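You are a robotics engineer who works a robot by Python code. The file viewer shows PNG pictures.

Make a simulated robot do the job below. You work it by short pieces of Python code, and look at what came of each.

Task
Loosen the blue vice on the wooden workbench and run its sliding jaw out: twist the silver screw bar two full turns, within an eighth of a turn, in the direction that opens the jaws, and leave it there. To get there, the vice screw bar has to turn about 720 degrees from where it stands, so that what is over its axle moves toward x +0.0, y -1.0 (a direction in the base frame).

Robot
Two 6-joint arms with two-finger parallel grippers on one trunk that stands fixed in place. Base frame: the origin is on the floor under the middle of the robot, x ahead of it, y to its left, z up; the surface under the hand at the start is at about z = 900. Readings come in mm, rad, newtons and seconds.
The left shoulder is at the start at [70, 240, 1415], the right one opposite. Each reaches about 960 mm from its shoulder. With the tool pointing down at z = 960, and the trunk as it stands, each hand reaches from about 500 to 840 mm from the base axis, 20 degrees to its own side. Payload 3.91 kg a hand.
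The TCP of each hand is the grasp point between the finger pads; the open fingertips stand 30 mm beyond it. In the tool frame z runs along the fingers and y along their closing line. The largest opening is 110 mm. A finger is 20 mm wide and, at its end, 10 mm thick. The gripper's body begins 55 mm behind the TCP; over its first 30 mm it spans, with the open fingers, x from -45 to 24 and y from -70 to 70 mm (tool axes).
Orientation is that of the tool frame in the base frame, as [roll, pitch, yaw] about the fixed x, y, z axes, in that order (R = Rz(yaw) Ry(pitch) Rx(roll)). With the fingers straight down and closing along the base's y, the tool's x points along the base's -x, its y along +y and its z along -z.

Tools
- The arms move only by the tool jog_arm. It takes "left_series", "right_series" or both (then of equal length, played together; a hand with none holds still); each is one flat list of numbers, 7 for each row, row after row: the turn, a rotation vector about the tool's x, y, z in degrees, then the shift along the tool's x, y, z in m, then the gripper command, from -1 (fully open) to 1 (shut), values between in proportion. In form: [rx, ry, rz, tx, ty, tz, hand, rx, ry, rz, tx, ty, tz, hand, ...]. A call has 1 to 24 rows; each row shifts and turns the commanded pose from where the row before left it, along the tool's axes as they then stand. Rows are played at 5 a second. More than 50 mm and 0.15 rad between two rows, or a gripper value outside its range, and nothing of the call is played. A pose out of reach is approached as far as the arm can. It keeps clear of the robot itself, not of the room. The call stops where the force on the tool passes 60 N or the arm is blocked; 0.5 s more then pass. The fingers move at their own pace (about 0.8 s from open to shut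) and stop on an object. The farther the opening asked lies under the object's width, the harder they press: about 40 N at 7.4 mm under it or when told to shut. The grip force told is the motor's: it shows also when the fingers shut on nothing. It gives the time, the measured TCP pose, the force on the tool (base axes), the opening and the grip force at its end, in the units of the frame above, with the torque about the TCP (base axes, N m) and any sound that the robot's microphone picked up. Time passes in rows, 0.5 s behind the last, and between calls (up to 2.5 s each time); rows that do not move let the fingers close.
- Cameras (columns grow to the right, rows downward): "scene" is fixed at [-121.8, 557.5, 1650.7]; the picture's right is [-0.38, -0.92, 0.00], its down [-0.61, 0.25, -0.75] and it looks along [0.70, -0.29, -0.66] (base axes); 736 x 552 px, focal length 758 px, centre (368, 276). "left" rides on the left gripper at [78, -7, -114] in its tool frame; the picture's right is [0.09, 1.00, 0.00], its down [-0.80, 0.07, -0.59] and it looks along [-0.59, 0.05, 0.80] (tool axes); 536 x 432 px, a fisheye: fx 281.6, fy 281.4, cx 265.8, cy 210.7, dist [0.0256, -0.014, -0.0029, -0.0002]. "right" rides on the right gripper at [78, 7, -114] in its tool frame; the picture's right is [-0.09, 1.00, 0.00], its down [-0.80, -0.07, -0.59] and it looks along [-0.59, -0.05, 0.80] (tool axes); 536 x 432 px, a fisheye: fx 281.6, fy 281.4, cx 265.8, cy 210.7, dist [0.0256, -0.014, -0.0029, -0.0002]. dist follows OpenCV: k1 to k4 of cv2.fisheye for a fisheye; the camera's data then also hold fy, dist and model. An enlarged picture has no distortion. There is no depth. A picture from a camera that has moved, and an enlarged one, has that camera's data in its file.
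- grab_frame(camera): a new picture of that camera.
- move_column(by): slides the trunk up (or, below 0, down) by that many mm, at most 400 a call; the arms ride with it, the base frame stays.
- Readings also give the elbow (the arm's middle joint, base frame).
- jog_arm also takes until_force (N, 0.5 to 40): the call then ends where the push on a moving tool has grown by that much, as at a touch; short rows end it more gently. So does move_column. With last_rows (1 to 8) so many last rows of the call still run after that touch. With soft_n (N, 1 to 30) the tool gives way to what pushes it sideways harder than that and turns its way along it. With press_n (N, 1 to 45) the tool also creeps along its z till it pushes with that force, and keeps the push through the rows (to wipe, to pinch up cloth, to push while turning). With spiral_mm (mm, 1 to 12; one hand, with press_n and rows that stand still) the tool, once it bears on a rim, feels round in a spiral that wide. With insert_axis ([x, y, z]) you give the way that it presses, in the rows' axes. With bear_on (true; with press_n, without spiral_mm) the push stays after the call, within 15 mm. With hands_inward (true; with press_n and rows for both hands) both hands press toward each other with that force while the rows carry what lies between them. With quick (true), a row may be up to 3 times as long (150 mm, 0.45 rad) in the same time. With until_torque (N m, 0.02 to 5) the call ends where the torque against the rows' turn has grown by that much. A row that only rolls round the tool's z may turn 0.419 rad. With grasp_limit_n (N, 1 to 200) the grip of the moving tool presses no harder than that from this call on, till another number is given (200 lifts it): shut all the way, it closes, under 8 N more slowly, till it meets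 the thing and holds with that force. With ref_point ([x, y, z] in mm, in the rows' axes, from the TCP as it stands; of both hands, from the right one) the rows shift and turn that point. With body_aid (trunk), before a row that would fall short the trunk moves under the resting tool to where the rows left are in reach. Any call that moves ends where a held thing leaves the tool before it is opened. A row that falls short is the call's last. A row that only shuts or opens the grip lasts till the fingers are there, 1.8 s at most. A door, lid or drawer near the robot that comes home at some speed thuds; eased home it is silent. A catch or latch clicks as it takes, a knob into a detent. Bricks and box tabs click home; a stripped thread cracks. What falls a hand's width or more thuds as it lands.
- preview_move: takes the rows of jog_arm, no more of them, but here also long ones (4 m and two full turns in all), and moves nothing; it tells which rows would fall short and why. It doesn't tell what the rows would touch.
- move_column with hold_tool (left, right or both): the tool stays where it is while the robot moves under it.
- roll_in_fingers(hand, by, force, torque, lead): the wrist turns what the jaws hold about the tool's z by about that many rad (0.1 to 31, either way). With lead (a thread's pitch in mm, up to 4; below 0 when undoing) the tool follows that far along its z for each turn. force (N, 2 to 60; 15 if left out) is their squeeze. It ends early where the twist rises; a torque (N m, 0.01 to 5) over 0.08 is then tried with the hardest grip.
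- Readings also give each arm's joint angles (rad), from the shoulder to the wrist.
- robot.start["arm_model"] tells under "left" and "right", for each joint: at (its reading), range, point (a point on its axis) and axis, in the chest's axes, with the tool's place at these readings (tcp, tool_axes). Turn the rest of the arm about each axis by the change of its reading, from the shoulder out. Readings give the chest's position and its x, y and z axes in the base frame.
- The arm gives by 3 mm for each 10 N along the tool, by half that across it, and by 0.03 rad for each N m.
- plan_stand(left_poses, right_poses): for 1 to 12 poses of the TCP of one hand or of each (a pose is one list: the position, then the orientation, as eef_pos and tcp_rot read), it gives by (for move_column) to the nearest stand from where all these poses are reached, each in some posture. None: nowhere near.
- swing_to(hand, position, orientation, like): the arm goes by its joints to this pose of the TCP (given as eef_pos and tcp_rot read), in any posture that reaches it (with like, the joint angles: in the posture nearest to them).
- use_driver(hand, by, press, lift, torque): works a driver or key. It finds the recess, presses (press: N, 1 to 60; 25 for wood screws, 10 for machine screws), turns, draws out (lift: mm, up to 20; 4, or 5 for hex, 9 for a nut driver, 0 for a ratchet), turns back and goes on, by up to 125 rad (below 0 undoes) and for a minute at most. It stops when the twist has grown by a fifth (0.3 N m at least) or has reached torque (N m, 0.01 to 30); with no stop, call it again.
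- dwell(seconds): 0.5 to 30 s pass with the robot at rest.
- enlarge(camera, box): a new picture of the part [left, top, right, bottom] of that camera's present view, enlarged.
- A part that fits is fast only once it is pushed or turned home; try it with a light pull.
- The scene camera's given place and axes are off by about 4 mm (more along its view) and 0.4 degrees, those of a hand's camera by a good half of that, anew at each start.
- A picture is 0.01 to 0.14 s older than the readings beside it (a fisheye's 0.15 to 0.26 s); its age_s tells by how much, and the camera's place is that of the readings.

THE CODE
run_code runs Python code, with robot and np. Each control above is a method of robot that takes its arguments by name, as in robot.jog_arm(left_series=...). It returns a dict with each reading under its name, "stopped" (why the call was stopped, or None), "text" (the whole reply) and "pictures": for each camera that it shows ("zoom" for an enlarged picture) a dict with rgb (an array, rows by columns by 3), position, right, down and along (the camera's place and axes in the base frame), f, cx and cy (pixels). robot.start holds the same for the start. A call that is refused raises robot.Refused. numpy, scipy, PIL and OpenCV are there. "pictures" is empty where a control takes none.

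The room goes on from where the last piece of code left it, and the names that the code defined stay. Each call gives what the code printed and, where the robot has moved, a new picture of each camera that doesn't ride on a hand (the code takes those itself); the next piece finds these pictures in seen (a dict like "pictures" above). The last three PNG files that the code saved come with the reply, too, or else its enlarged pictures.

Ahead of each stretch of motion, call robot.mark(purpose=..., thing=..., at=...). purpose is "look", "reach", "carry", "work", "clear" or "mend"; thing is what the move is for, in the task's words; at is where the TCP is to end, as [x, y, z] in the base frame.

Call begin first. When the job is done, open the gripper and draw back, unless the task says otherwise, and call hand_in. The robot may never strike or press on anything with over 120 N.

Request:
begin()

```text
The code runs in /workdir/runs/start0.
time: 0.0
left_eef_pos: [725.0, 240.7, 1101.6]
left_tcp_rot: [3.141, 0.0, -3.141]
left_ft_force: [-0.7, -0.3, 0.2]
left_moment: [-0.03, -0.01, 0.02]
left_width: 110.2
left_grip_force: 0.1
left_joint angles: [0.834, 0.0, 0.0, 1.189, 0.0, -2.021, 0.0]
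left_elbow: [387.5, 238.2, 1156.8]
right_eef_pos: [725.6, -239.7, 1101.6]
right_tcp_rot: [3.14, 0.001, 3.14]
right_ft_force: [-0.1, -0.3, -0.1]
right_moment: [0.0, 0.03, 0.0]
right_width: 110.2
right_grip_force: 0.1
right_joint angles: [0.836, 0.0, 0.0, 1.19, 0.0, -2.021, 0.0]
right_elbow: [390.1, -238.8, 1154.0]
trunk travel left (down, up): [-910.0, 30.0]
chest position: [5.3, 1.2, 1415.6]
chest axes: [[1.0, 0.0, -0.0041], [0.0, 1.0, 0.0], [0.0041, 0.0, 1.0]]
at 0 s; pictures: scene
```

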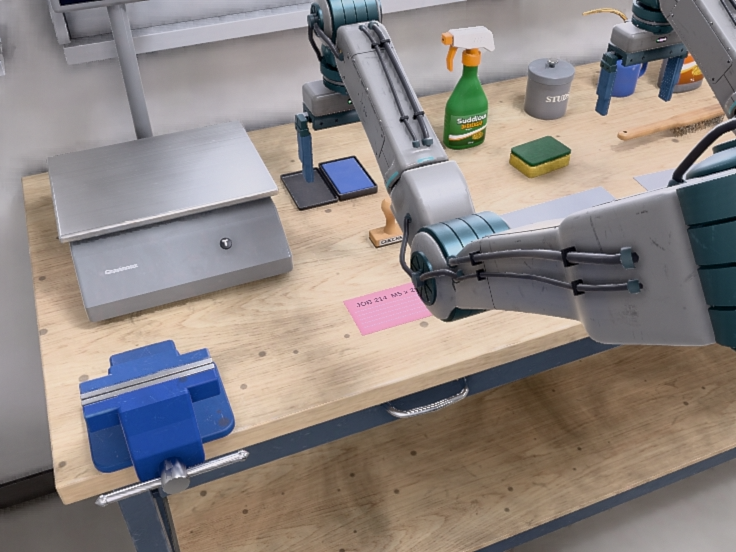

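```python
from PIL import Image
import json
print(robot.start.keys())
print(json.dumps(robot.start['arm_model'], default=lambda o: np.array(o).tolist()))
z=robot.enlarge(camera='scene', box=[60,320,280,530])
p=z['pictures']['zoom']; print({k:v for k,v in p.items() if k!='rgb'}, p['rgb'].shape)
Image.fromarray(p['rgb']).save('z.png')
z0=p
l=robot.grab_frame(camera='left'); p=l['pictures']['left']; print({k:v for k,v in p.items() if k!='rgb'})
l0=p
Image.fromarray(p['rgb']).save('l.png')
s0=robot.start['pictures']['scene']; print({k:v for k,v in s0.items() if k!='rgb'})
```

```text
dict_keys(['stopped', 'text', 'time', 'left_eef_pos', 'left_tcp_rot', 'left_ft_force', 'left_moment', 'left_width', 'left_grip_force', 'left_joint angles', 'left_elbow', 'right_eef_pos', 'right_tcp_rot', 'right_ft_force', 'right_moment', 'right_width', 'right_grip_force', 'right_joint angles', 'right_elbow', 'trunk travel left (down, up)', 'chest position', 'chest axes', 'pictures', 'arm_model'])
{"left": {"at": [0.83497, 0.00017, 0.0, 1.18927, 0.00017, -2.02057, 0.00017], "range": [[-1.15192, 2.96706], [-0.40143, 2.56563], [0.0, 0.0], [0.03491, 2.51327], [-2.86234, 2.86234], [-2.00713, 2.00713], [-3.00197, 3.00197]], "point": [[64.2, 165.8, 1.0], [64.2, 240.0, 1.0], [155.7, 240.0, -81.2], [382.6, 240.0, -258.1], [494.8, 240.0, -225.2], [714.4, 240.1, -117.0], [714.8, 240.1, -172.0]], "axis": [[0.0, -1.0, 0.0], [0.6682, 0.0, 0.744], [0.0, 0.0, 0.0], [0.0001, -1.0, -0.0001], [-0.8971, 0.0, -0.4417], [0.0001, -1.0, 0.0], [-0.0078, 0.0, 1.0]], "slides": [false, false, false, false, false, false, false], "tcp": [715.9, 240.1, -307.0], "tool_axes": [[-1.0, -0.0002, -0.0078], [-0.0002, 1.0, 0.0], [0.0078, 0.0, -1.0]]}, "right": {"at": [0.83584, 0.00017, 0.0, 1.18979, 0.00017, -2.02057, 0.00017], "range":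 [[-1.15192, 2.96706], [-0.40143, 2.56563], [0.0, 0.0], [0.03491, 2.51327], [-2.86234, 2.86234], [-2.00713, 2.00713], [-3.00197, 3.00197]], "point": [[64.2, -165.8, 1.0], [64.2, -240.0, 1.0], [155.8, -240.1, -81.1], [382.8, -240.1, -257.8], [495.0, -240.1, -224.7], [714.5, -240.1, -116.3], [715.0, -240.1, -171.3]], "axis": [[0.0, -1.0, 0.0], [-0.6675, 0.0, -0.7446], [0.0, 0.0, 0.0], [-0.0001, -1.0, 0.0001], [0.8965, -0.0001, 0.443], [0.0, -1.0, -0.0001], [0.0092, 0.0001, -1.0]], "slides": [false, false, false, false, false, false, false], "tcp": [716.2, -240.1, -306.2], "tool_axes": [[-1.0, 0.0003, -0.0092], [0.0003, 1.0, 0.0001], [0.0092, 0.0001, -1.0]]}}
{'position': array([-121.8,  557.5, 1650.7]), 'right': array([-0.3843, -0.9232,  0.    ]), 'down': array([-0.6074,  0.2528, -0.7531]), 'along': array([ 0.6953, -0.2894, -0.6579]), 'f': 1993.3, 'cx': 888.5, 'cy': -115.7, 'age_s': 0.07} (552, 736, 3)
{'position': array([ 648.3,  234. , 1213.6]), 'right': array([-0.089,  0.996, -0.001]), 'down': array([0.8021, 0.0723, 0.5928]), 'along': array([ 0.5905,  0.0519, -0.8053]), 'f': 281.6, 'cx': 265.8, 'cy': 210.7, 'fy': 281.4, 'dist': array([ 0.0256, -0.014 , -0.0029, -0.0002]), 'model': 'fisheye', 'age_s': 0.155}
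{'position': array([-121.8,  557.5, 1650.7]), 'right': array([-0.3843, -0.9232,  0.    ]), 'down': array([-0.6074,  0.2528, -0.7531]), 'along': array([ 0.6953, -0.2894, -0.6579]), 'f': 758.3, 'cx': 368.0, 'cy': 276.0, 'age_s': 0.07}
at 0 s; pictures: z.png, l.png
```

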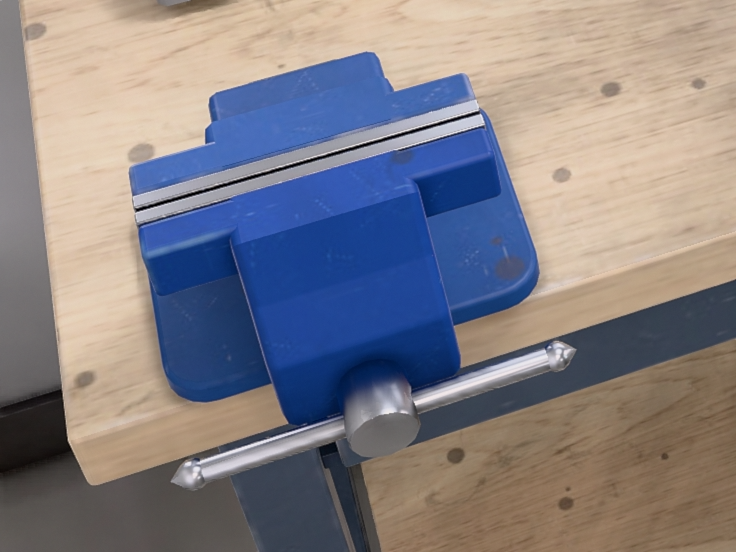

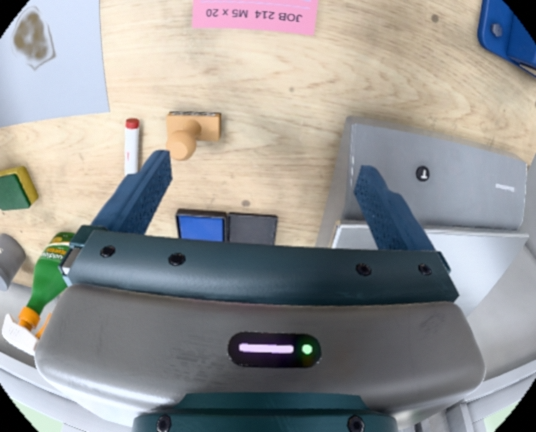

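```python
import cv2
def ray(p,u,v):
    if p.get('model')=='fisheye':
        K=np.array([[p['f'],0,p['cx']],[0,p['fy'],p['cy']],[0,0,1]])
        x,y=cv2.fisheye.undistortPoints(np.array([[[u,v]]],float),K,np.array(p['dist']))[0,0]
    else:
        x=(u-p['cx'])/p['f']; y=(v-p['cy'])/p['f']
    d=np.array(p['along'])+x*np.array(p['right'])+y*np.array(p['down'])
    return np.array(p['position'],float), d/np.linalg.norm(d)
def atz(p,u,v,z):
    o,d=ray(p,u,v); return o+d*(z-o[2])/d[2]
def proj(p,X):
    d=np.array(X,float)-p['position']
    c=np.array([d@p['right'],d@p['down'],d@p['along']])
    if p.get('model')=='fisheye':
        K=np.array([[p['f'],0,p['cx']],[0,p['fy'],p['cy']],[0,0,1]])
        return cv2.fisheye.projectPoints(c.reshape(1,1,3),np.zeros(3),np.zeros(3),K,np.array(p['dist']))[0][0,0]
    return np.array([p['cx']+p['f']*c[0]/c[2],p['cy']+p['f']*c[1]/c[2]])
np.set_printoptions(precision=3,suppress=True)
print('edge',atz(z0,75,443,900),atz(z0,730,233,900),atz(s0,570,324,900), atz(s0,23,178,900))
for z in (900,920,930,940,950,960):
    print(z,'tips',atz(z0,172,481,z),atz(z0,576,351,z),'hub',atz(z0,385,432,z))
for z in (960,980,1000,1020):
    print(z,'jaw',atz(z0,135,209,z),atz(z0,481,112,z))
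print('base',atz(z0,180,402,900),atz(z0,525,303,900))
z=robot.enlarge(camera='scene', box=[90,420,256,530]); z1=z['pictures']['zoom']
Image.fromarray(z1['rgb']).save('z.png')
z=robot.enlarge(camera='scene', box=[125,420,245,510]); z2=z['pictures']['zoom']
Image.fromarray(z2['rgb']).save('z2.png')
z=robot.enlarge(camera='left', box=[436,0,536,100]); z3=z['pictures']['zoom']
Image.fromarray(z3['rgb']).save('z3.png')
```

```text
edge [467.273 694.193 900.   ] [467.244 394.205 900.   ] [468.145   4.959 900.   ] [1148.59   688.675  900.   ]
900 tips [431.965 657.887 900.   ] [430.126 480.582 900.   ] hub [421.134 569.009 900.   ]
920 tips [417.212 655.212 920.   ] [415.421 482.631 920.   ] hub [406.67  568.702 920.   ]
930 tips [409.835 653.875 930.   ] [408.069 483.656 930.   ] hub [399.437 568.549 930.   ]
940 tips [402.459 652.538 940.   ] [400.717 484.681 940.   ] hub [392.205 568.396 940.   ]
950 tips [395.082 651.201 950.   ] [393.365 485.705 950.   ] hub [384.972 568.242 950.   ]
960 tips [387.706 649.863 960.   ] [386.013 486.73  960.   ] hub [377.74  568.089 960.   ]
960 jaw [534.437 646.663 960.   ] [532.273 490.849 960.   ]
980 jaw [515.435 644.081 980.   ] [513.334 492.779 980.   ]
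1000 jaw [ 496.432  641.499 1000.   ] [ 494.395  494.709 1000.   ]
1020 jaw [ 477.43   638.917 1020.   ] [ 475.455  496.639 1020.   ]
base [471.148 649.326 900.   ] [464.89  495.001 900.   ]
at 0 s; pictures: z.png, z2.png, z3.png
```

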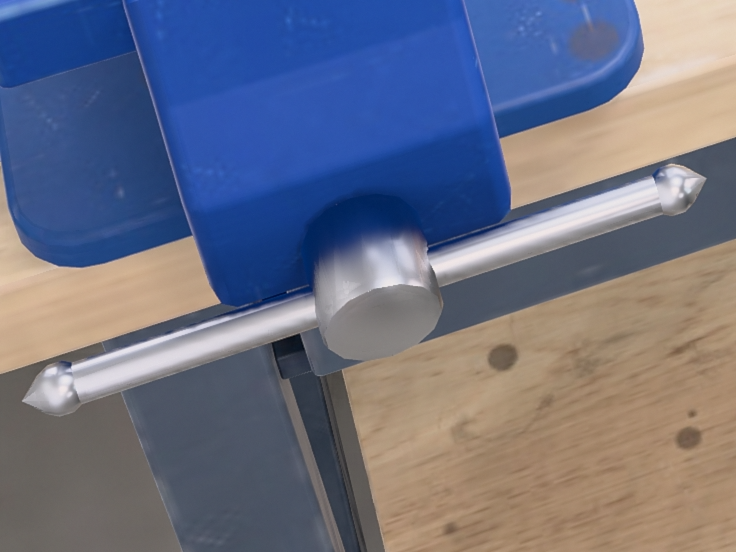

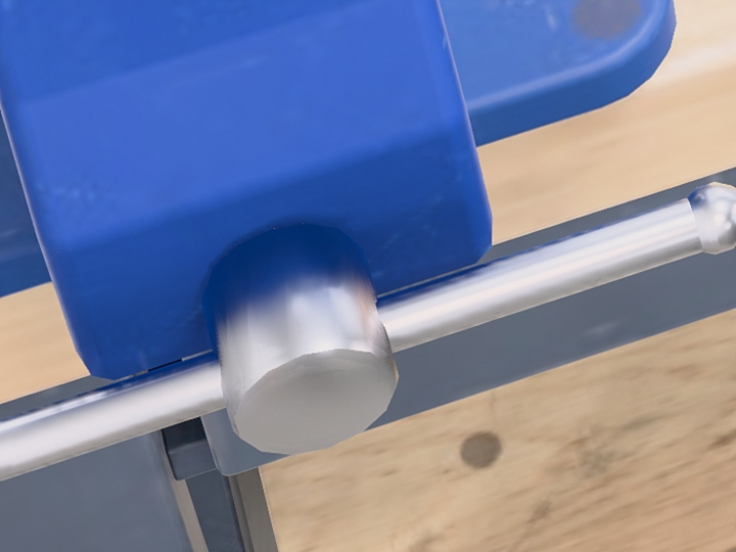

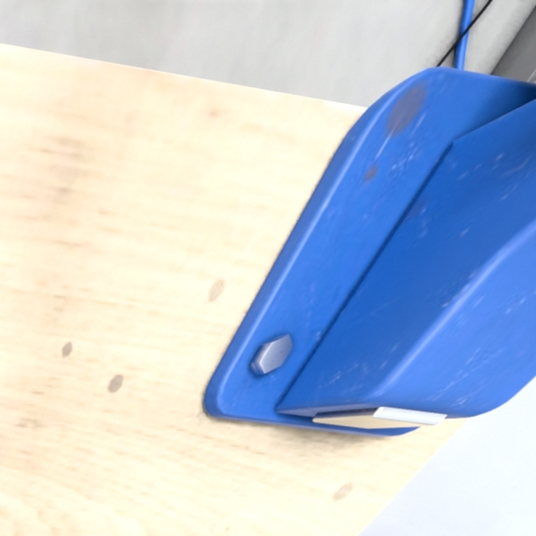

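```python
r0=robot.grab_frame(camera='right')['pictures']['right']
Image.fromarray(r0['rgb']).save('r.png')
print(proj(l0,[400,568,940]),proj(r0,[400,568,940]),proj(l0,[510,492,985]),proj(r0,[510,492,985]))
print({k:v for k,v in z3.items() if k!='rgb'})
def tri(obs):
    A=np.zeros((3,3));b=np.zeros(3);rs=[]
    for p,u,v in obs:
        o,d=ray(p,u,v);M=np.eye(3)-np.outer(d,d);A+=M;b+=M@o;rs.append((o,M))
    X=np.linalg.solve(A,b)
    return X,[round(float(np.linalg.norm(M@(X-o))),2) for o,M in rs]
print('bench edge L',atz(z3,0,45,900),atz(z3,365,106,900))
print('jaw plate',tri([(z0,477,100),(z3,378,408)]))
from scipy.spatial.transform import Rotation as Rot
from scipy.optimize import least_squares
am=robot.start['arm_model']['left']
def fk(q,chest,cax):
    R=np.eye(3);t=np.zeros(3);pts=[]
    for i in range(7):
        a=np.array(am['axis'][i]);p=np.array(am['point'][i])
        pts.append(R@p+t)
        if np.linalg.norm(a)<.5: continue
        Ri=Rot.from_rotvec(a/np.linalg.norm(a)*(q[i]-am['at'][i])).as_matrix()
        t=R@(p-Ri@p)+t;R=R@Ri
    C=np.array(cax).T
    return C@(R@np.array(am['tcp'])+t)+chest, C@R@np.array(am['tool_axes']).T, [C@p+chest for p in pts]
ch=np.array(robot.start['chest position']);cax=robot.start['chest axes']
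print(fk(robot.start['left_joint angles'],ch,cax))
idx=[0,1,3,4,5,6]
def ik(P,R,q0,ch=ch):
    lo=np.array([am['range'][i][0] for i in idx]);hi=np.array([am['range'][i][1] for i in idx])
    def f(x):
        q=np.zeros(7);q[idx]=x;p,r,_=fk(q,ch,cax)
        return np.r_[p-P,300*Rot.from_matrix(r@R.T).as_rotvec()]
    s=least_squares(f,np.clip(np.array(q0)[idx],lo+1e-4,hi-1e-4),bounds=(lo,hi))
    q=np.zeros(7);q[idx]=s.x;return q,np.linalg.norm(s.fun)
Rdn=np.array([[0,0,-1],[0,1,0],[1,0,0]],float).T
Rup=np.array([[0,0,1],[0,-1,0],[1,0,0]],float).T
for R in (Rdn,Rup):
  for q0 in ([0,.7,0,1.3,0,.6,0],[0,.7,0,1.3,2.5,-.6,0],[0,.7,0,1.3,-2.5,-.6,0],[0,.7,0,1.3,0,.6,2.8]):
    q,e=ik(np.array([380,568,940]),R,q0);print(q,round(e,2),fk(q,ch,cax)[2][3])
```

```text
[541.647 -51.105] [622.94   18.551] [533.584 -15.476] [633.331  56.656]
{'position': array([ 648.3,  234. , 1213.6]), 'right': array([-0.089,  0.996, -0.001]), 'down': array([0.802, 0.072, 0.593]), 'along': array([ 0.591,  0.052, -0.805]), 'f': 320.7, 'cx': -152.0, 'cy': 687.6, 'age_s': 0.155}
bench edge L [481.733 293.633 900.   ] [480.398 488.355 900.   ]
jaw plate (array([581.204, 507.325, 958.542]), [33.96, 33.96])
(array([ 719.544,  241.212, 1104.944]), array([[-1.   ,  0.   ,  0.002],
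       [ 0.   ,  1.   ,  0.   ],
       [-0.002,  0.   , -1.   ]]), [array([  69.504,  167.   , 1416.337]), array([  69.504,  241.2  , 1416.337]), array([ 160.587,  241.179, 1333.673]), array([ 386.589,  241.13 , 1155.624]), array([ 498.964,  241.12 , 1187.924]), array([ 719.141,  241.204, 1294.951]), array([ 719.223,  241.206, 1239.949])])
[-0.63   0.805  0.     1.506  0.746  0.676  0.074] 0.0 [ -81.71   536.801 1174.951]
[-0.63   0.805  0.     1.506  0.746  0.676  0.074] 0.0 [ -81.71   536.801 1174.951]
[-0.614  0.801  0.     1.477 -2.454 -0.69  -3.002] 7.99 [ -78.593  535.581 1171.552]
[-0.63   0.805  0.     1.506  0.746  0.676  0.074] 0.0 [ -81.71   536.801 1174.951]
[-0.614  0.801  0.     1.477  0.688  0.69  -3.002] 8.04 [ -78.685  535.534 1171.551]
[-0.355  0.784  0.     1.343  2.862 -0.447  1.008] 146.65 [ -12.835  530.528 1137.012]
[-0.63   0.806  0.     1.506 -2.394 -0.676  0.074] 0.0 [ -81.619  536.98  1175.113]
[-0.673  0.824  0.     1.598  0.946  0.632  3.002] 24.6 [ -88.578  541.966 1185.984]
at 0 s; pictures: r.png
```

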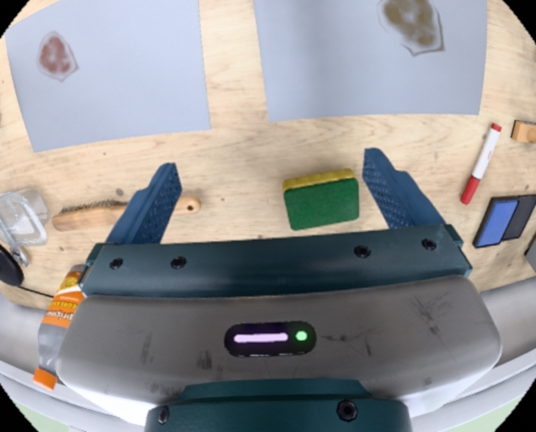

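```python
qs=np.array(robot.start['left_joint angles'])
for P in ([310,513,1040],[320,513,975]):
    qt,e=ik(np.array(P),Rdn,[0,.7,0,1.3,0,.6,0]);print(P,qt,e)
    for t in np.linspace(0,1,11):
        p,R,pts=fk(qs+(qt-qs)*t,ch,cax)
        print(round(t,1),'tip',(p+30*R[:,2]).round(),'z',R[:,2].round(2),'cam',(p+R@[78,-7,-114]).round(),'elbow',pts[3].round())
for a in range(0,360,45):
    P=np.array([385,568+55*np.cos(np.radians(a)),935+55*np.sin(np.radians(a))])
    q,e=ik(P,Rdn,qt);print(a,q,round(e,2),fk(q,ch,cax)[2][3].round())
print(Rot.from_matrix(Rdn).as_euler('xyz'))
print(atz(z3,210,415,895),atz(z3,378,408,985),atz(z3,445,415,985))
for nm,box in (('a',[330,270,450,350]),('b',[270,140,420,260])):
    globals()['zs'+nm]=robot.enlarge(camera='scene',box=box)['pictures']['zoom']
    Image.fromarray(globals()['zs'+nm]['rgb']).save(nm+'.png')
zl=robot.enlarge(camera='left',box=[160,0,480,250])['pictures']['zoom'];Image.fromarray(zl['rgb']).save('c.png')
```

```text
[310, 513, 1040] [-1.129  1.17   0.     1.951  1.37   1.015 -0.413] 5.000253740539298e-13
0.0 tip [ 720.  241. 1075.] z [ 0.  0. -1.] cam [ 641.  234. 1219.] elbow [ 387.  241. 1156.]
0.1 tip [716. 297. 984.] z [ 0.19 -0.03 -0.98] cam [ 612.  295. 1111.] elbow [ 328.  289. 1101.]
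0.2 tip [694. 352. 919.] z [ 0.37 -0.04 -0.93] cam [ 568.  352. 1024.] elbow [ 258.  336. 1064.]
0.3 tip [659. 400. 879.] z [ 0.53 -0.03 -0.84] cam [516. 402. 959.] elbow [ 182.  382. 1048.]
0.4 tip [616. 440. 865.] z [ 0.68 -0.03 -0.73] cam [460. 445. 918.] elbow [ 107.  426. 1052.]
0.5 tip [568. 468. 873.] z [ 0.8  -0.05 -0.6 ] cam [406. 477. 897.] elbow [  39.  467. 1075.]
0.6 tip [518. 486. 896.] z [ 0.88 -0.07 -0.47] cam [355. 500. 894.] elbow [ -17.  506. 1115.]
0.7 tip [470. 495. 930.] z [ 0.94 -0.09 -0.33] cam [309. 512. 903.] elbow [ -57.  541. 1166.]
0.8 tip [423. 500. 968.] z [ 0.98 -0.1  -0.19] cam [268. 515. 920.] elbow [ -79.  571. 1223.]
0.9 tip [ 380.  505. 1007.] z [ 0.99 -0.07 -0.08] cam [231. 512. 940.] elbow [ -82.  597. 1279.]
1.0 tip [ 340.  513. 1040.] z [ 1. -0. -0.] cam [196. 506. 962.] elbow [ -67.  619. 1330.]
[320, 513, 975] [-0.873  0.853  0.     1.764  0.999  0.757 -0.212] 1.060110583649644e-12
0.0 tip [ 720.  241. 1075.] z [ 0.  0. -1.] cam [ 641.  234. 1219.] elbow [ 387.  241. 1156.]
0.1 tip [719. 282. 991.] z [ 0.17 -0.02 -0.99] cam [ 618.  279. 1120.] elbow [ 337.  276. 1107.]
0.2 tip [705. 324. 925.] z [ 0.33 -0.03 -0.94] cam [ 584.  321. 1035.] elbow [ 278.  311. 1070.]
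0.3 tip [679. 363. 877.] z [ 0.48 -0.03 -0.88] cam [541. 360. 966.] elbow [ 214.  345. 1046.]
0.4 tip [644. 399. 849.] z [ 0.62 -0.02 -0.78] cam [493. 396. 913.] elbow [ 147.  378. 1037.]
0.5 tip [601. 430. 839.] z [ 0.74 -0.01 -0.67] cam [441. 427. 878.] elbow [  82.  411. 1043.]
0.6 tip [553. 455. 845.] z [ 0.84 -0.01 -0.54] cam [390. 453. 858.] elbow [  21.  442. 1062.]
0.7 tip [503. 475. 865.] z [ 0.91 -0.02 -0.41] cam [339. 474. 853.] elbow [ -32.  472. 1092.]
0.8 tip [451. 489. 896.] z [ 0.96 -0.02 -0.27] cam [291. 489. 859.] elbow [ -75.  500. 1132.]
0.9 tip [400. 501. 933.] z [ 0.99 -0.02 -0.13] cam [247. 500. 875.] elbow [-106.  526. 1178.]
1.0 tip [350. 513. 975.] z [ 1. -0. -0.] cam [206. 506. 897.] elbow [-124.  550. 1228.]
0 [-0.574  0.849  0.     1.349  0.652  0.737  0.248] 0.0 [ -61.  549. 1178.]
45 [-0.69   0.95   0.     1.517  0.899  0.722  0.067] 0.0 [ -67.  575. 1220.]
90 [-0.741  0.958  0.     1.656  1.04   0.695 -0.108] 0.0 [ -75.  577. 1229.]
135 [-0.695  0.838  0.     1.689  0.957  0.621 -0.151] 0.0 [ -91.  546. 1193.]
180 [-0.616  0.703  0.     1.598  0.729  0.595 -0.031] 0.0 [ -95.  506. 1149.]
225 [-0.537  0.645  0.     1.434  0.532  0.651  0.136] 0.0 [ -81.  488. 1124.]
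270 [-0.483  0.665  0.     1.288  0.447  0.725  0.263] 0.0 [ -63.  494. 1121.]
315 [-0.49   0.741  0.     1.252  0.482  0.754  0.314] 0.0 [ -55.  518. 1140.]
[-0.     1.571  0.   ]
[601.674 505.038 895.   ] [604.111 516.325 985.   ] [603.493 555.623 985.   ]
at 0 s; pictures: a.png, b.png, c.png
```

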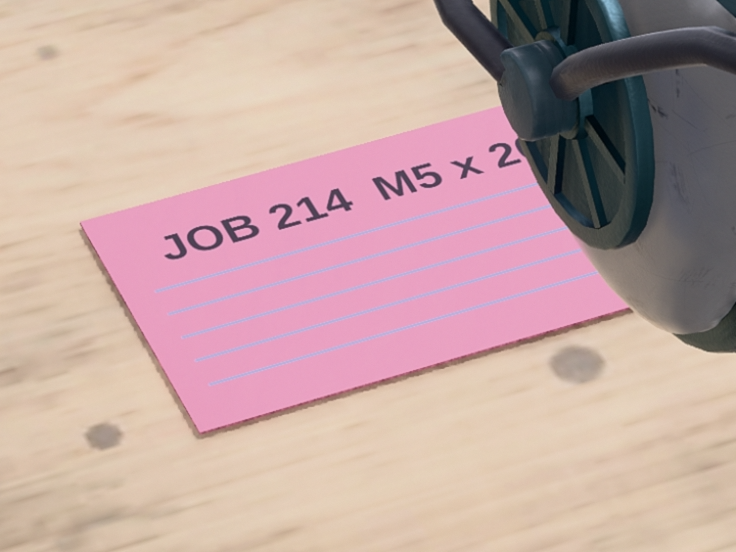

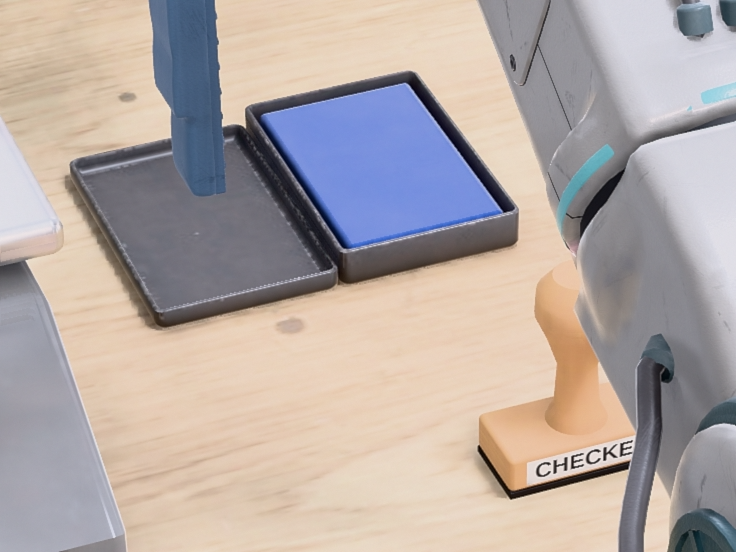

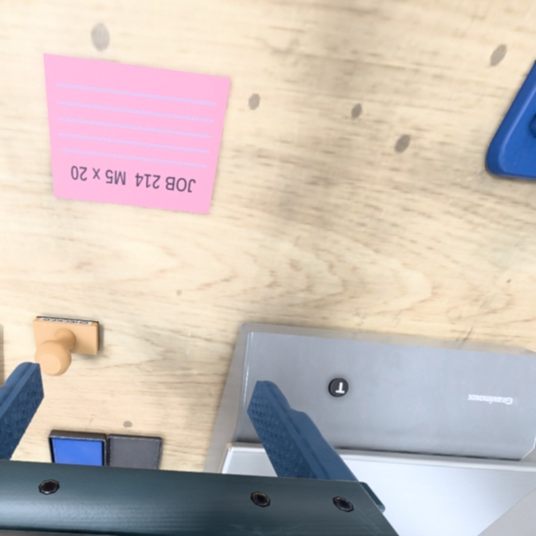

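```python
cor=[((zsa,81,223),(zl,208,213)),((zsa,199,433),(zl,231,77)),((zsa,103,435),(zl,254,101)),((zsa,577,364),(zl,100,37)),((zsb,290,325),(zl,127,424)),((z0,611,89),(zl,402,143)),((z0,699,83),(zl,357,110)),((z0,562,175),(zl,498,55)),((s0,225,243),(zl,338,387))]
for c in cor: print(tri(c))
print('fingertip pred',proj(zsb,[725,240.7+60,1071.6]),proj(zsb,[715,240.7+55,1071.6]),proj(zsb,[715,240.7+65,1071.6]))
def pose(r): return np.array(r['left_eef_pos'],float),Rot.from_euler('xyz',r['left_tcp_rot']).as_matrix()
P0,R0=pose(robot.start)
Rs=np.array([[0,1,0],[0,0,1],[1,0,0]],float).T
def bez(cp,t):
    cp=[np.array(c,float) for c in cp]
    while len(cp)>1: cp=[a+(b-a)*t for a,b in zip(cp[:-1],cp[1:])]
    return cp[0]
def rows(P,R,path,g):
    out=[]
    for i,(p,r) in enumerate(path):
        out+=list(np.degrees(Rot.from_matrix(R.T@r).as_rotvec()))+list(R.T@(p-P)/1000)+[g[i] if hasattr(g,'__len__') else g]
        P,R=p,r
    return [float(x) for x in out]
def ease(N,k=3):
    w=np.array([min(1,(i+1)/(k+1),(N-i)/(k+1)) for i in range(N)]);return np.cumsum(w)/w.sum()
rv=Rot.from_matrix(Rs@R0.T).as_rotvec()
cp=[P0,[600,370,1105],[345,500,1130],[325,513,975]]
path=[(bez(cp,t),Rot.from_rotvec(rv*t).as_matrix()@R0) for t in ease(24)]
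q=qs
for p,R in path:
    q,e=ik(p,R,q);pts=fk(q,ch,cax)[2]
    print(q.round(2),round(e,1),'tip',(p+30*R[:,2]).round(),'cam',(p+R@[78,-7,-114]).round(),'elb',pts[3].round())
ser=rows(P0,R0,path,-1)
print(robot.preview_move(left_series=ser)['text'])
```

```text
(array([645.583, 281.493, 890.497]), [3.69, 3.69])
(array([567.736, 282.133, 891.936]), [2.99, 2.99])
(array([577.291, 301.985, 890.357]), [3.1, 3.1])
(array([557.311, 190.374, 887.77 ]), [1.94, 1.94])
(array([875.202, 221.534, 884.77 ]), [5.18, 5.18])
(array([589.079, 420.934, 892.642]), [3.62, 3.62])
(array([575.193, 377.776, 892.62 ]), [3.63, 3.63])
(array([541.782, 460.114, 893.466]), [3.58, 3.58])
(array([763.947, 419.072, 958.055]), [4.12, 4.12])
fingertip pred [178.639 147.365] [205.485 160.985] [173.642 168.201]
[ 0.83  0.    0.    1.19 -0.01 -2.01 -0.02] 0.0 tip [ 721.  246. 1072.] cam [ 641.  238. 1214.] elb [ 385.  242. 1153.]
[ 0.79  0.01  0.    1.26 -0.04 -2.01 -0.07] 0.8 tip [ 712.  256. 1072.] cam [ 628.  246. 1212.] elb [ 375.  245. 1142.]
[ 0.73  0.02  0.    1.37 -0.07 -2.01 -0.13] 1.2 tip [ 699.  271. 1073.] cam [ 608.  259. 1209.] elb [ 359.  250. 1125.]
[ 0.66  0.04  0.    1.5  -0.1  -2.   -0.22] 0.0 tip [ 680.  291. 1074.] cam [ 581.  277. 1204.] elb [ 337.  259. 1105.]
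[ 0.59  0.07  0.    1.63 -0.12 -1.98 -0.3 ] 0.0 tip [ 660.  310. 1075.] cam [ 552.  295. 1198.] elb [ 312.  271. 1086.]
[ 0.51  0.11  0.    1.75 -0.12 -1.96 -0.36] 0.0 tip [ 639.  329. 1077.] cam [ 524.  313. 1192.] elb [ 285.  286. 1070.]
[ 0.43  0.16  0.    1.86 -0.1  -1.91 -0.41] 0.0 tip [ 617.  348. 1078.] cam [ 495.  332. 1186.] elb [ 255.  305. 1056.]
[ 0.34  0.22  0.    1.97 -0.07 -1.86 -0.44] 0.0 tip [ 595.  366. 1079.] cam [ 466.  352. 1179.] elb [ 222.  330. 1046.]
[ 0.25  0.29  0.    2.06 -0.03 -1.79 -0.45] 0.0 tip [ 572.  383. 1080.] cam [ 437.  371. 1171.] elb [ 184.  360. 1041.]
[ 0.14  0.39  0.    2.14  0.02 -1.69 -0.44] 0.0 tip [ 550.  400. 1080.] cam [ 409.  391. 1162.] elb [ 142.  397. 1043.]
[ 0.02  0.5   0.    2.21  0.06 -1.58 -0.39] 0.0 tip [ 528.  416. 1079.] cam [ 381.  410. 1153.] elb [  97.  439. 1058.]
[-0.12  0.63  0.    2.26  0.08 -1.43 -0.31] 0.0 tip [ 506.  430. 1078.] cam [ 355.  430. 1143.] elb [  51.  484. 1086.]
[-0.27  0.78  0.    2.3   0.04 -1.27 -0.19] 0.0 tip [ 484.  444. 1075.] cam [ 331.  449. 1132.] elb [  11.  530. 1130.]
[-0.44  0.93  0.    2.31 -0.07 -1.11 -0.01] 0.0 tip [ 464.  457. 1072.] cam [ 307.  468. 1120.] elb [ -16.  571. 1187.]
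[-0.62  1.08  0.    2.31 -0.26 -0.99  0.23] 0.0 tip [ 444.  469. 1067.] cam [ 286.  486. 1107.] elb [ -26.  603. 1248.]
[-0.79  1.2   0.    2.29 -0.52 -0.94  0.49] 0.0 tip [ 426.  479. 1061.] cam [ 267.  503. 1093.] elb [ -21.  624. 1298.]
[-0.92  1.26  0.    2.24 -0.76 -0.94  0.68] 0.0 tip [ 410.  488. 1053.] cam [ 251.  520. 1077.] elb [ -17.  632. 1326.]
[-0.99  1.25  0.    2.19 -0.99 -0.92  0.8 ] 0.0 tip [ 395.  496. 1043.] cam [ 237.  536. 1061.] elb [ -29.  630. 1328.]
[-1.01  1.17  0.    2.11 -1.21 -0.86  0.88] 0.0 tip [ 382.  503. 1032.] cam [ 225.  550. 1043.] elb [ -55.  619. 1315.]
[-0.99  1.08  0.    2.03 -1.45 -0.8   0.98] 0.0 tip [ 371.  508. 1018.] cam [ 217.  564. 1023.] elb [ -82.  603. 1294.]
[-0.95  0.98  0.    1.93 -1.72 -0.75  1.12] 0.0 tip [ 363.  511. 1003.] cam [ 212.  576. 1002.] elb [-104.  583. 1268.]
[-0.91  0.92  0.    1.85 -1.93 -0.74  1.24] 0.0 tip [358. 512. 990.] cam [211. 584. 986.] elb [-116.  566. 1247.]
[-0.88  0.87  0.    1.79 -2.07 -0.74  1.32] 0.0 tip [356. 513. 980.] cam [211. 589. 974.] elb [-121.  555. 1233.]
[-0.86  0.85  0.    1.76 -2.14 -0.75  1.36] 0.0 tip [355. 513. 975.] cam [211. 591. 968.] elb [-122.  550. 1225.]
every row is in reach
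at 0 s; pictures: scene
```

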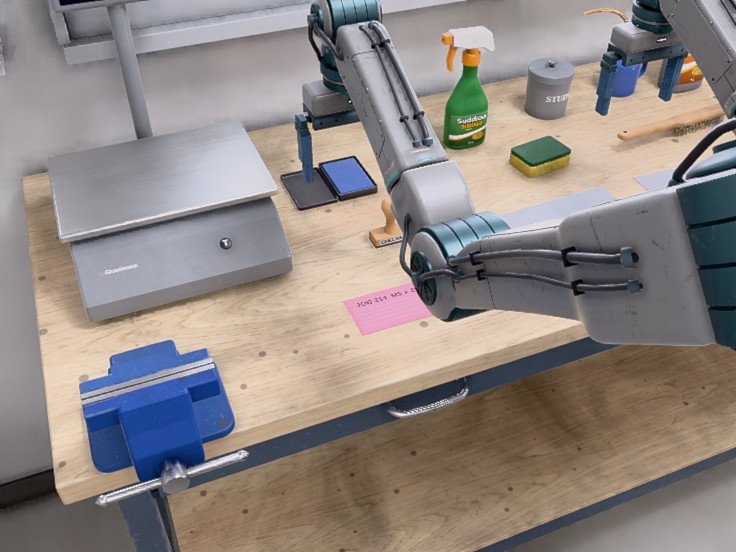

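```python
cp=[P0,[600,335,1075],[350,470,1045],[328,513,972]]
path=[(bez(cp,t),Rot.from_rotvec(rv*t).as_matrix()@R0) for t in ease(22)]
q=qs
for p,R in path:
    q,e=ik(p,R,q);pts=fk(q,ch,cax)[2]
    print(q.round(2),round(e,1),'tip',(p+30*R[:,2]).round(),'cam',(p+R@[78,-7,-114]).round(),'elb',pts[3].round())
g=[-1]*4+[1]*18
ser=rows(P0,R0,path,g)
pv=robot.preview_move(left_series=ser)['text'];print(pv)
if 'every row is in reach' in pv:
    robot.mark(purpose='reach',thing='vice screw bar',at=[328,513,972])
    r=robot.jog_arm(left_series=ser);print(r['text'])
    l1=robot.grab_frame(camera='left')['pictures']['left'];Image.fromarray(l1['rgb']).save('l.png')
    zs1=robot.enlarge(camera='scene',box=[80,400,283,552])['pictures']['zoom'];Image.fromarray(zs1['rgb']).save('z.png')
```

```text
[ 0.82  0.    0.    1.2  -0.02 -2.   -0.02] 0.0 tip [ 720.  245. 1071.] cam [ 640.  237. 1213.] elb [ 384.  241. 1152.]
[ 0.78  0.    0.    1.27 -0.05 -2.   -0.07] 0.0 tip [ 711.  253. 1069.] cam [ 626.  243. 1208.] elb [ 372.  243. 1139.]
[ 0.71  0.01  0.    1.38 -0.09 -2.   -0.14] 0.0 tip [ 696.  266. 1065.] cam [ 604.  254. 1200.] elb [ 353.  245. 1120.]
[ 0.63  0.02  0.    1.53 -0.13 -1.97 -0.24] 0.0 tip [ 675.  284. 1062.] cam [ 574.  270. 1189.] elb [ 326.  251. 1096.]
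[ 0.53  0.05  0.    1.66 -0.16 -1.94 -0.32] 0.0 tip [ 653.  302. 1058.] cam [ 542.  286. 1178.] elb [ 295.  260. 1074.]
[ 0.44  0.08  0.    1.78 -0.17 -1.88 -0.39] 0.0 tip [ 629.  320. 1054.] cam [ 511.  304. 1166.] elb [ 261.  272. 1055.]
[ 0.34  0.12  0.    1.9  -0.16 -1.82 -0.45] 0.0 tip [ 605.  338. 1050.] cam [ 479.  323. 1153.] elb [ 224.  290. 1039.]
[ 0.23  0.18  0.    2.   -0.14 -1.73 -0.48] 0.0 tip [ 581.  355. 1046.] cam [ 447.  343. 1140.] elb [ 182.  313. 1028.]
[ 0.12  0.25  0.    2.08 -0.1  -1.63 -0.49] 0.0 tip [ 556.  373. 1043.] cam [ 416.  363. 1127.] elb [ 136.  342. 1024.]
[-0.01  0.34  0.    2.15 -0.07 -1.5  -0.47] 0.0 tip [ 532.  390. 1038.] cam [ 386.  384. 1113.] elb [  87.  377. 1030.]
[-0.14  0.44  0.    2.2  -0.06 -1.35 -0.42] 0.0 tip [ 508.  406. 1034.] cam [ 358.  405. 1100.] elb [  37.  417. 1047.]
[-0.28  0.56  0.    2.23 -0.09 -1.18 -0.34] 0.0 tip [ 485.  422. 1030.] cam [ 331.  427. 1085.] elb [  -9.  458. 1077.]
[-0.43  0.67  0.    2.24 -0.18 -1.01 -0.21] 0.0 tip [ 462.  437. 1025.] cam [ 306.  449. 1071.] elb [ -46.  496. 1116.]
[-0.57  0.77  0.    2.23 -0.35 -0.86 -0.03] 0.0 tip [ 442.  451. 1020.] cam [ 283.  470. 1057.] elb [ -72.  528. 1158.]
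[-0.69  0.85  0.    2.19 -0.59 -0.74  0.2 ] 0.0 tip [ 422.  464. 1014.] cam [ 263.  491. 1043.] elb [ -87.  550. 1196.]
[-0.79  0.9   0.    2.14 -0.88 -0.68  0.45] 0.0 tip [ 405.  476. 1008.] cam [ 246.  511. 1028.] elb [ -97.  562. 1222.]
[-0.85  0.92  0.    2.07 -1.19 -0.65  0.69] 0.0 tip [ 390.  486. 1001.] cam [ 233.  531. 1014.] elb [-105.  567. 1237.]
[-0.88  0.91  0.    1.99 -1.49 -0.65  0.92] 0.0 tip [377. 496. 994.] cam [ 222.  550. 1000.] elb [-112.  566. 1242.]
[-0.89  0.89  0.    1.9  -1.78 -0.67  1.12] 0.0 tip [367. 504. 986.] cam [216. 567. 986.] elb [-118.  560. 1238.]
[-0.87  0.87  0.    1.83 -1.98 -0.69  1.25] 0.0 tip [362. 509. 979.] cam [214. 580. 975.] elb [-121.  554. 1230.]
[-0.85  0.85  0.    1.78 -2.1  -0.72  1.33] 0.0 tip [359. 512. 974.] cam [214. 587. 968.] elb [-122.  549. 1223.]
[-0.84  0.84  0.    1.75 -2.16 -0.73  1.37] 0.0 tip [358. 513. 972.] cam [214. 591. 965.] elb [-122.  547. 1220.]
every row is in reach
time: 5.7
left_eef_pos: [327.2, 514.0, 971.5]
left_tcp_rot: [1.574, 0.004, 1.569]
left_ft_force: [0.8, 0.0, -0.9]
left_moment: [0.01, -0.01, 0.02]
left_width: 0.0
left_grip_force: 31.6
left_joint angles: [-0.862, 0.855, 0.0, 1.761, -2.143, -0.747, 1.365]
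left_elbow: [-121.9, 549.1, 1224.9]
right_eef_pos: [725.8, -238.7, 1103.1]
right_tcp_rot: [-3.141, -0.001, 3.14]
right_ft_force: [-0.2, -0.5, -0.2]
right_moment: [-0.02, 0.0, 0.02]
right_width: 110.2
right_grip_force: 0.0
right_joint angles: [0.841, 0.002, 0.0, 1.175, 0.002, -2.014, 0.0]
right_elbow: [389.0, -239.0, 1155.4]
left joints allow a turn about the tool's z of: [4.363, -1.571]
trunk travel left (down, up): [-910.0, 30.0]
chest position: [3.3, 1.2, 1413.8]
chest axes: [[1.0, 0.0, -0.0021], [0.0, 1.0, -0.0013], [0.0021, 0.0013, 1.0]]
at 6 s; pictures: scene, l.png, z.png
```

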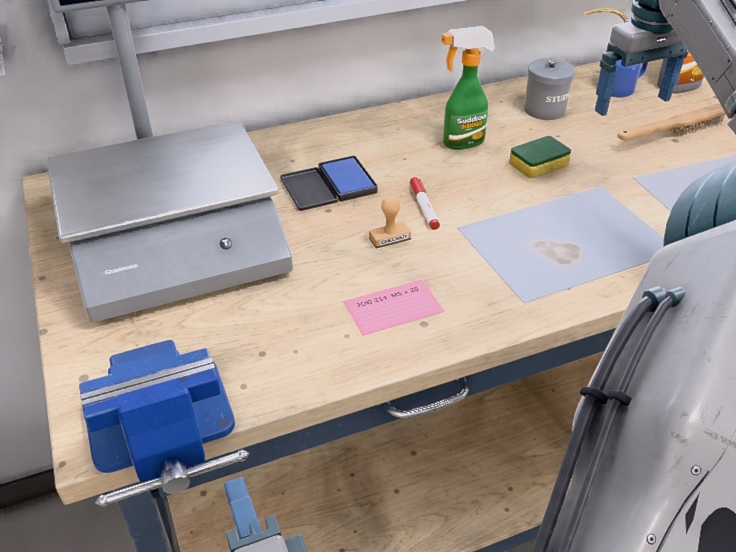

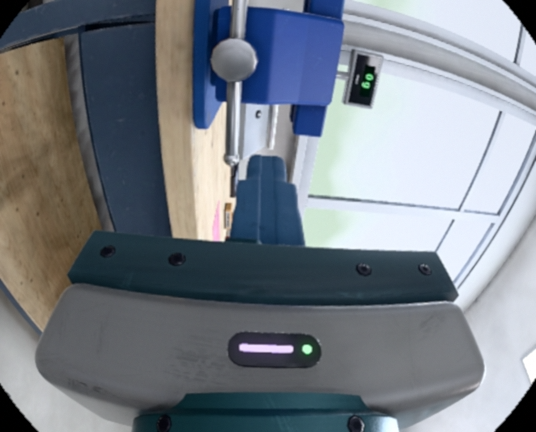

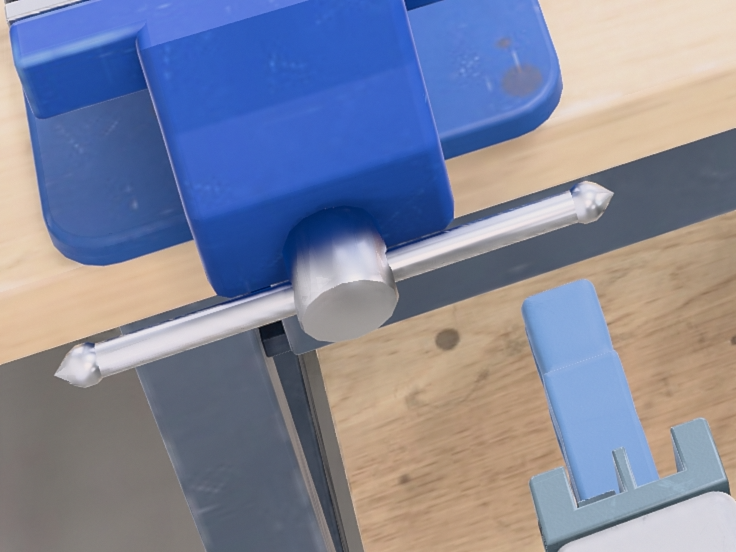

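```python
r1=r
zl1=robot.enlarge(camera='left',box=[160,0,360,200])['pictures']['zoom'];Image.fromarray(zl1['rgb']).resize((1072,1072),Image.LANCZOS).save('a.png')
print(zl1['rgb'].shape,{k:v for k,v in zl1.items() if k!='rgb'})
zs2=robot.enlarge(camera='scene',box=[150,430,290,535])['pictures']['zoom'];Image.fromarray(zs2['rgb']).save('b.png')
P1,R1=pose(r1)
for d in ([10,10,30],[10,-10,30],[-10,10,30],[10,0,30]):
    X=P1+R1@d;print(d,X,proj(zl1,X)*2,proj(zs2,X))
```

```text
(536, 536, 3) {'position': array([213.6, 592.6, 965.6]), 'right': array([0.003, 0.094, 0.996]), 'down': array([-0.596, -0.799,  0.077]), 'along': array([ 0.803, -0.594,  0.054]), 'f': 571.4, 'cx': 284.8, 'cy': 557.5, 'age_s': 0.154}
[10, 10, 30] [357.25  523.986 981.364] [639.796 899.29 ] [366.461 232.05 ]
[10, -10, 30] [357.186 523.906 961.364] [494.21  887.295] [379.815 290.366]
[-10, 10, 30] [357.214 503.986 981.444] [ 622.715 1022.843] [465.482 198.765]
[10, 0, 30] [357.218 523.946 971.364] [567.254 893.314] [373.194 261.451]
at 6 s; pictures: a.png, b.png
```

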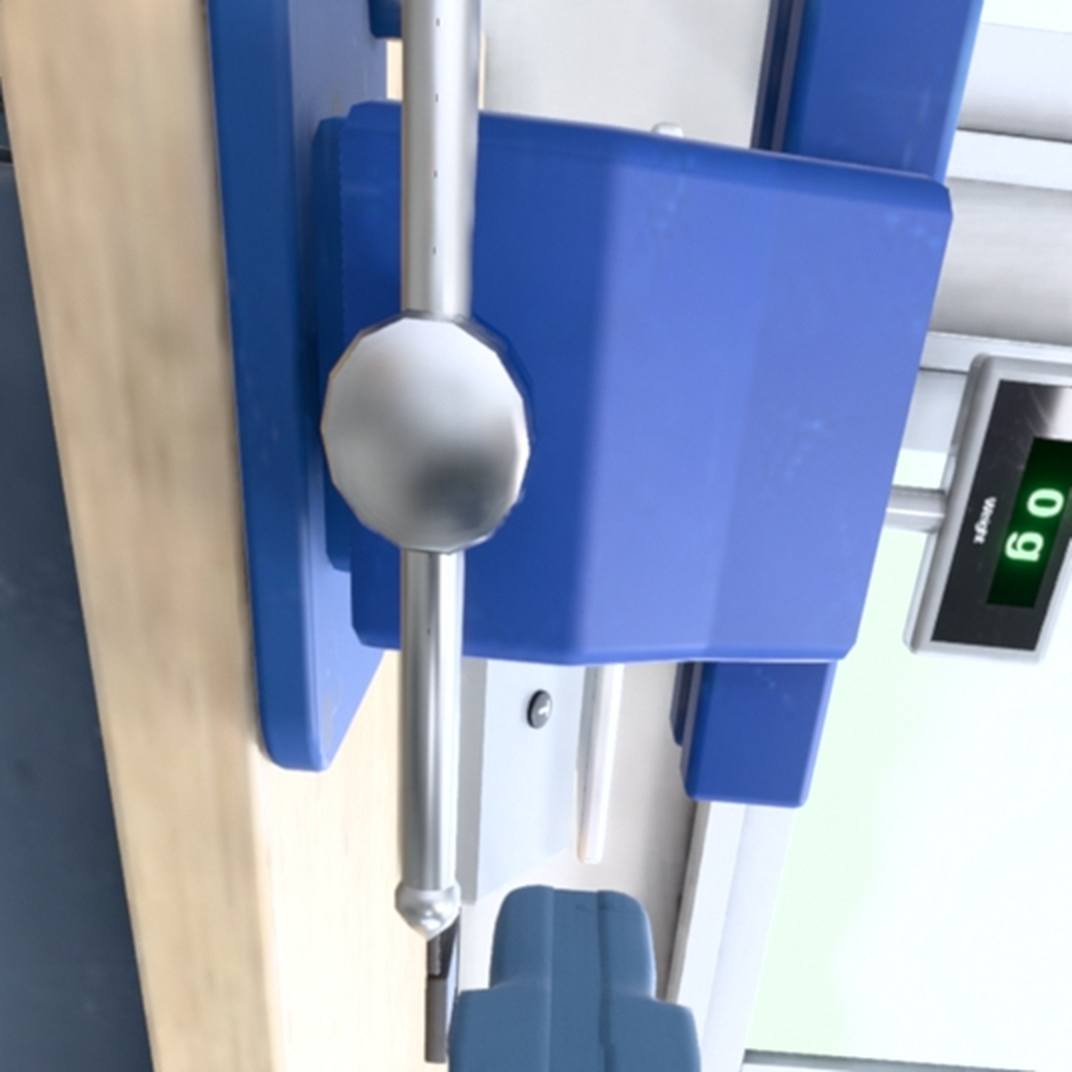

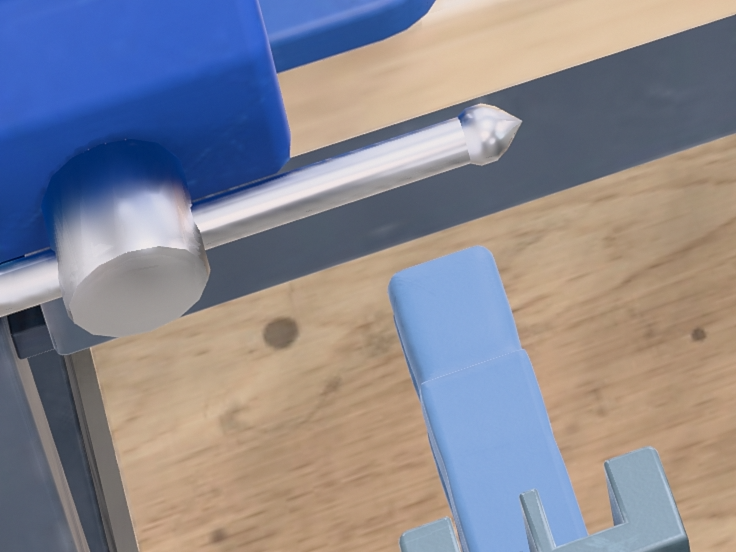

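```python
def corr(p,x):
    d=x[:6] if p['position'][2]>1600 else x[6:]
    A=np.array([p['right'],p['down'],p['along']]).T
    B=A@Rot.from_rotvec(np.radians(d[:3])).as_matrix()
    o=dict(p);o['position']=p['position']+A@d[3:];o['right'],o['down'],o['along']=B.T
    return o
vc={'hubface':((zs2,138,290),(zl1,426/2,435/2)),'ballbase':((zs2,464,141),(zl1,428/2,890/2)),'T':((s0,225,243),(zl,338,387),(zl1,540/2,709/2)),
    'facecornerR':((zs2,290,170),(zl1,355/2,645/2)),'facecornerL':((z1,217,308),(zl1,345/2,103/2))}
known=[(zs2,P1+R1@[0,10,30],(437.5,258.5)),(zl1,P1+R1@[10,0,30],(577/2,887/2)),(zsb,np.array([715,300.7,1071.6]),(208,195))]
def res(x):
    out=list(x[:3]/.4)+list(x[3:6]/[4,4,7])+list(x[6:9]/.25)+list(x[9:]/2.5)
    zs=[]
    for i,c in enumerate(cor+[vc['hubface'],vc['ballbase'],vc['T']]):
        cc=[(corr(p,x),u,v) for p,u,v in c];X,_=tri(cc)
        if i<8: zs.append(X[2])
        for p,u,v in cc:
            o,d=ray(p,u,v);out+=list(np.cross(d,X-o)/.7)
    out+=list((np.array(zs)-np.mean(zs))/1.0)+[(np.mean(zs)-900)/5]
    for p,X,(u,v) in known:
        o,d=ray(corr(p,x),u,v);out+=list(np.cross(d,X-o)/1.0)
    return np.array(out)
s=least_squares(res,np.zeros(12));cx=s.x;print(cx,np.sum(s.fun**2),len(s.fun))
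def T(c): return tri([(corr(p,cx),u,v) for p,u,v in c])
for c in cor: print(T(c))
for k,c in vc.items(): print(k,T(c))
def atx(p,u,v,x):
    o,d=ray(p,u,v); return o+d*(x-o[0])/d[0]
H=T(vc['hubface'])[0]
c1=corr(z1,cx)
print('tips',atz(c1,23,401,H[2]),atz(c1,706,178,H[2]),'ballbases',atz(c1,76,383,H[2]),atz(c1,658,194,H[2]))
print('hub root top',atz(c1,358,194,H[2]+15),'hub face top',atz(c1,378,287,H[2]+15))
cl=corr(zl1,cx)
print('hub dia',atx(cl,322/2,428/2,H[0]),atx(cl,530/2,440/2,H[0]))
xb=T(vc['ballbase'])[0][0]
print('bar',atx(cl,402/2,5/2,xb),atx(cl,481/2,5/2,xb),atx(cl,401/2,870/2,xb),atx(cl,456/2,870/2,xb))
```

```text
[ 0.49  -0.173 -0.064 -2.047 -0.4    1.939 -0.152 -0.083  0.071 -0.899
  1.038 -1.335] 16.680685022441 105
(array([648.243, 282.228, 901.237]), [0.24, 0.24])
(array([571.991, 282.715, 901.595]), [0.06, 0.06])
(array([581.399, 302.3  , 899.739]), [0.03, 0.03])
(array([561.625, 192.763, 899.131]), [0.04, 0.04])
(array([871.173, 224.152, 899.598]), [0.33, 0.33])
(array([593.149, 420.376, 899.782]), [0.09, 0.09])
(array([579.403, 377.377, 900.413]), [0.11, 0.11])
(array([546.284, 459.37 , 899.853]), [0.05, 0.05])
(array([767.348, 419.557, 963.794]), [0.43, 0.43])
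hubface (array([397.824, 570.537, 945.783]), [0.56, 0.56])
ballbase (array([406.596, 497.923, 946.818]), [0.85, 0.85])
T (array([767.102, 419.591, 964.326]), [0.27, 0.7, 0.48])
facecornerR (array([426.181, 533.954, 930.829]), [0.11, 0.11])
facecornerL (array([428.453, 607.537, 930.562]), [0.06, 0.06])
tips [408.381 653.698 945.783] [408.359 485.791 945.783] ballbases [408.574 641.33  945.783] [408.264 498.277 945.783]
hub root top [425.281 567.878 960.783] hub face top [396.587 568.781 960.783]
hub dia [397.824 570.601 931.311] [397.824 571.835 960.457]
bar [406.596 615.741 941.239] [406.596 616.632 950.938] [406.596 500.549 941.559] [406.596 501.489 951.604]
at 6 s; pictures: none, as the robot has not moved
```

```python
Cy,Cz,RAD=570.3,946.0,56.0
def crank(th,x): return np.array([x,Cy-RAD*np.cos(np.radians(th)),Cz-RAD*np.sin(np.radians(th))])
Pt=crank(-24,388)
path=[(P1+(Pt-P1)*t,Rs) for t in ease(6,2)]
robot.mark(purpose='reach',thing='vice screw bar',at=[float(v) for v in Pt])
r=robot.jog_arm(left_series=rows(P1,R1,path,1))
def show(r):
    for k in ('stopped','time','left_eef_pos','left_tcp_rot','left_ft_force','left_moment','left_width','left_joint angles'): print(k,r[k])
    for ln in r['text'].split('\n'):
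        if 'sound' in ln or 'short' in ln: print(ln)
def pics():
    a=robot.enlarge(camera='scene',box=[40,330,336,552])['pictures']['zoom'];Image.fromarray(a['rgb']).save('a.png')
    b=robot.grab_frame(camera='left')['pictures']['left'];Image.fromarray(b['rgb']).save('b.png')
    return a,b
show(r);print(Pt);a2,b2=pics()
```

```text
stopped None
time 7.3
left_eef_pos [388.7, 518.5, 969.9]
left_tcp_rot [1.571, -0.003, 1.569]
left_ft_force [0.4, -0.5, -0.6]
left_moment [-0.02, 0.0, 0.04]
left_width 0.0
left_joint angles [-0.689, 0.815, 0.0, 1.705, -2.192, -0.606, 1.396]
[388.    519.141 968.777]
at 7 s; pictures: scene, a.png, b.png
```

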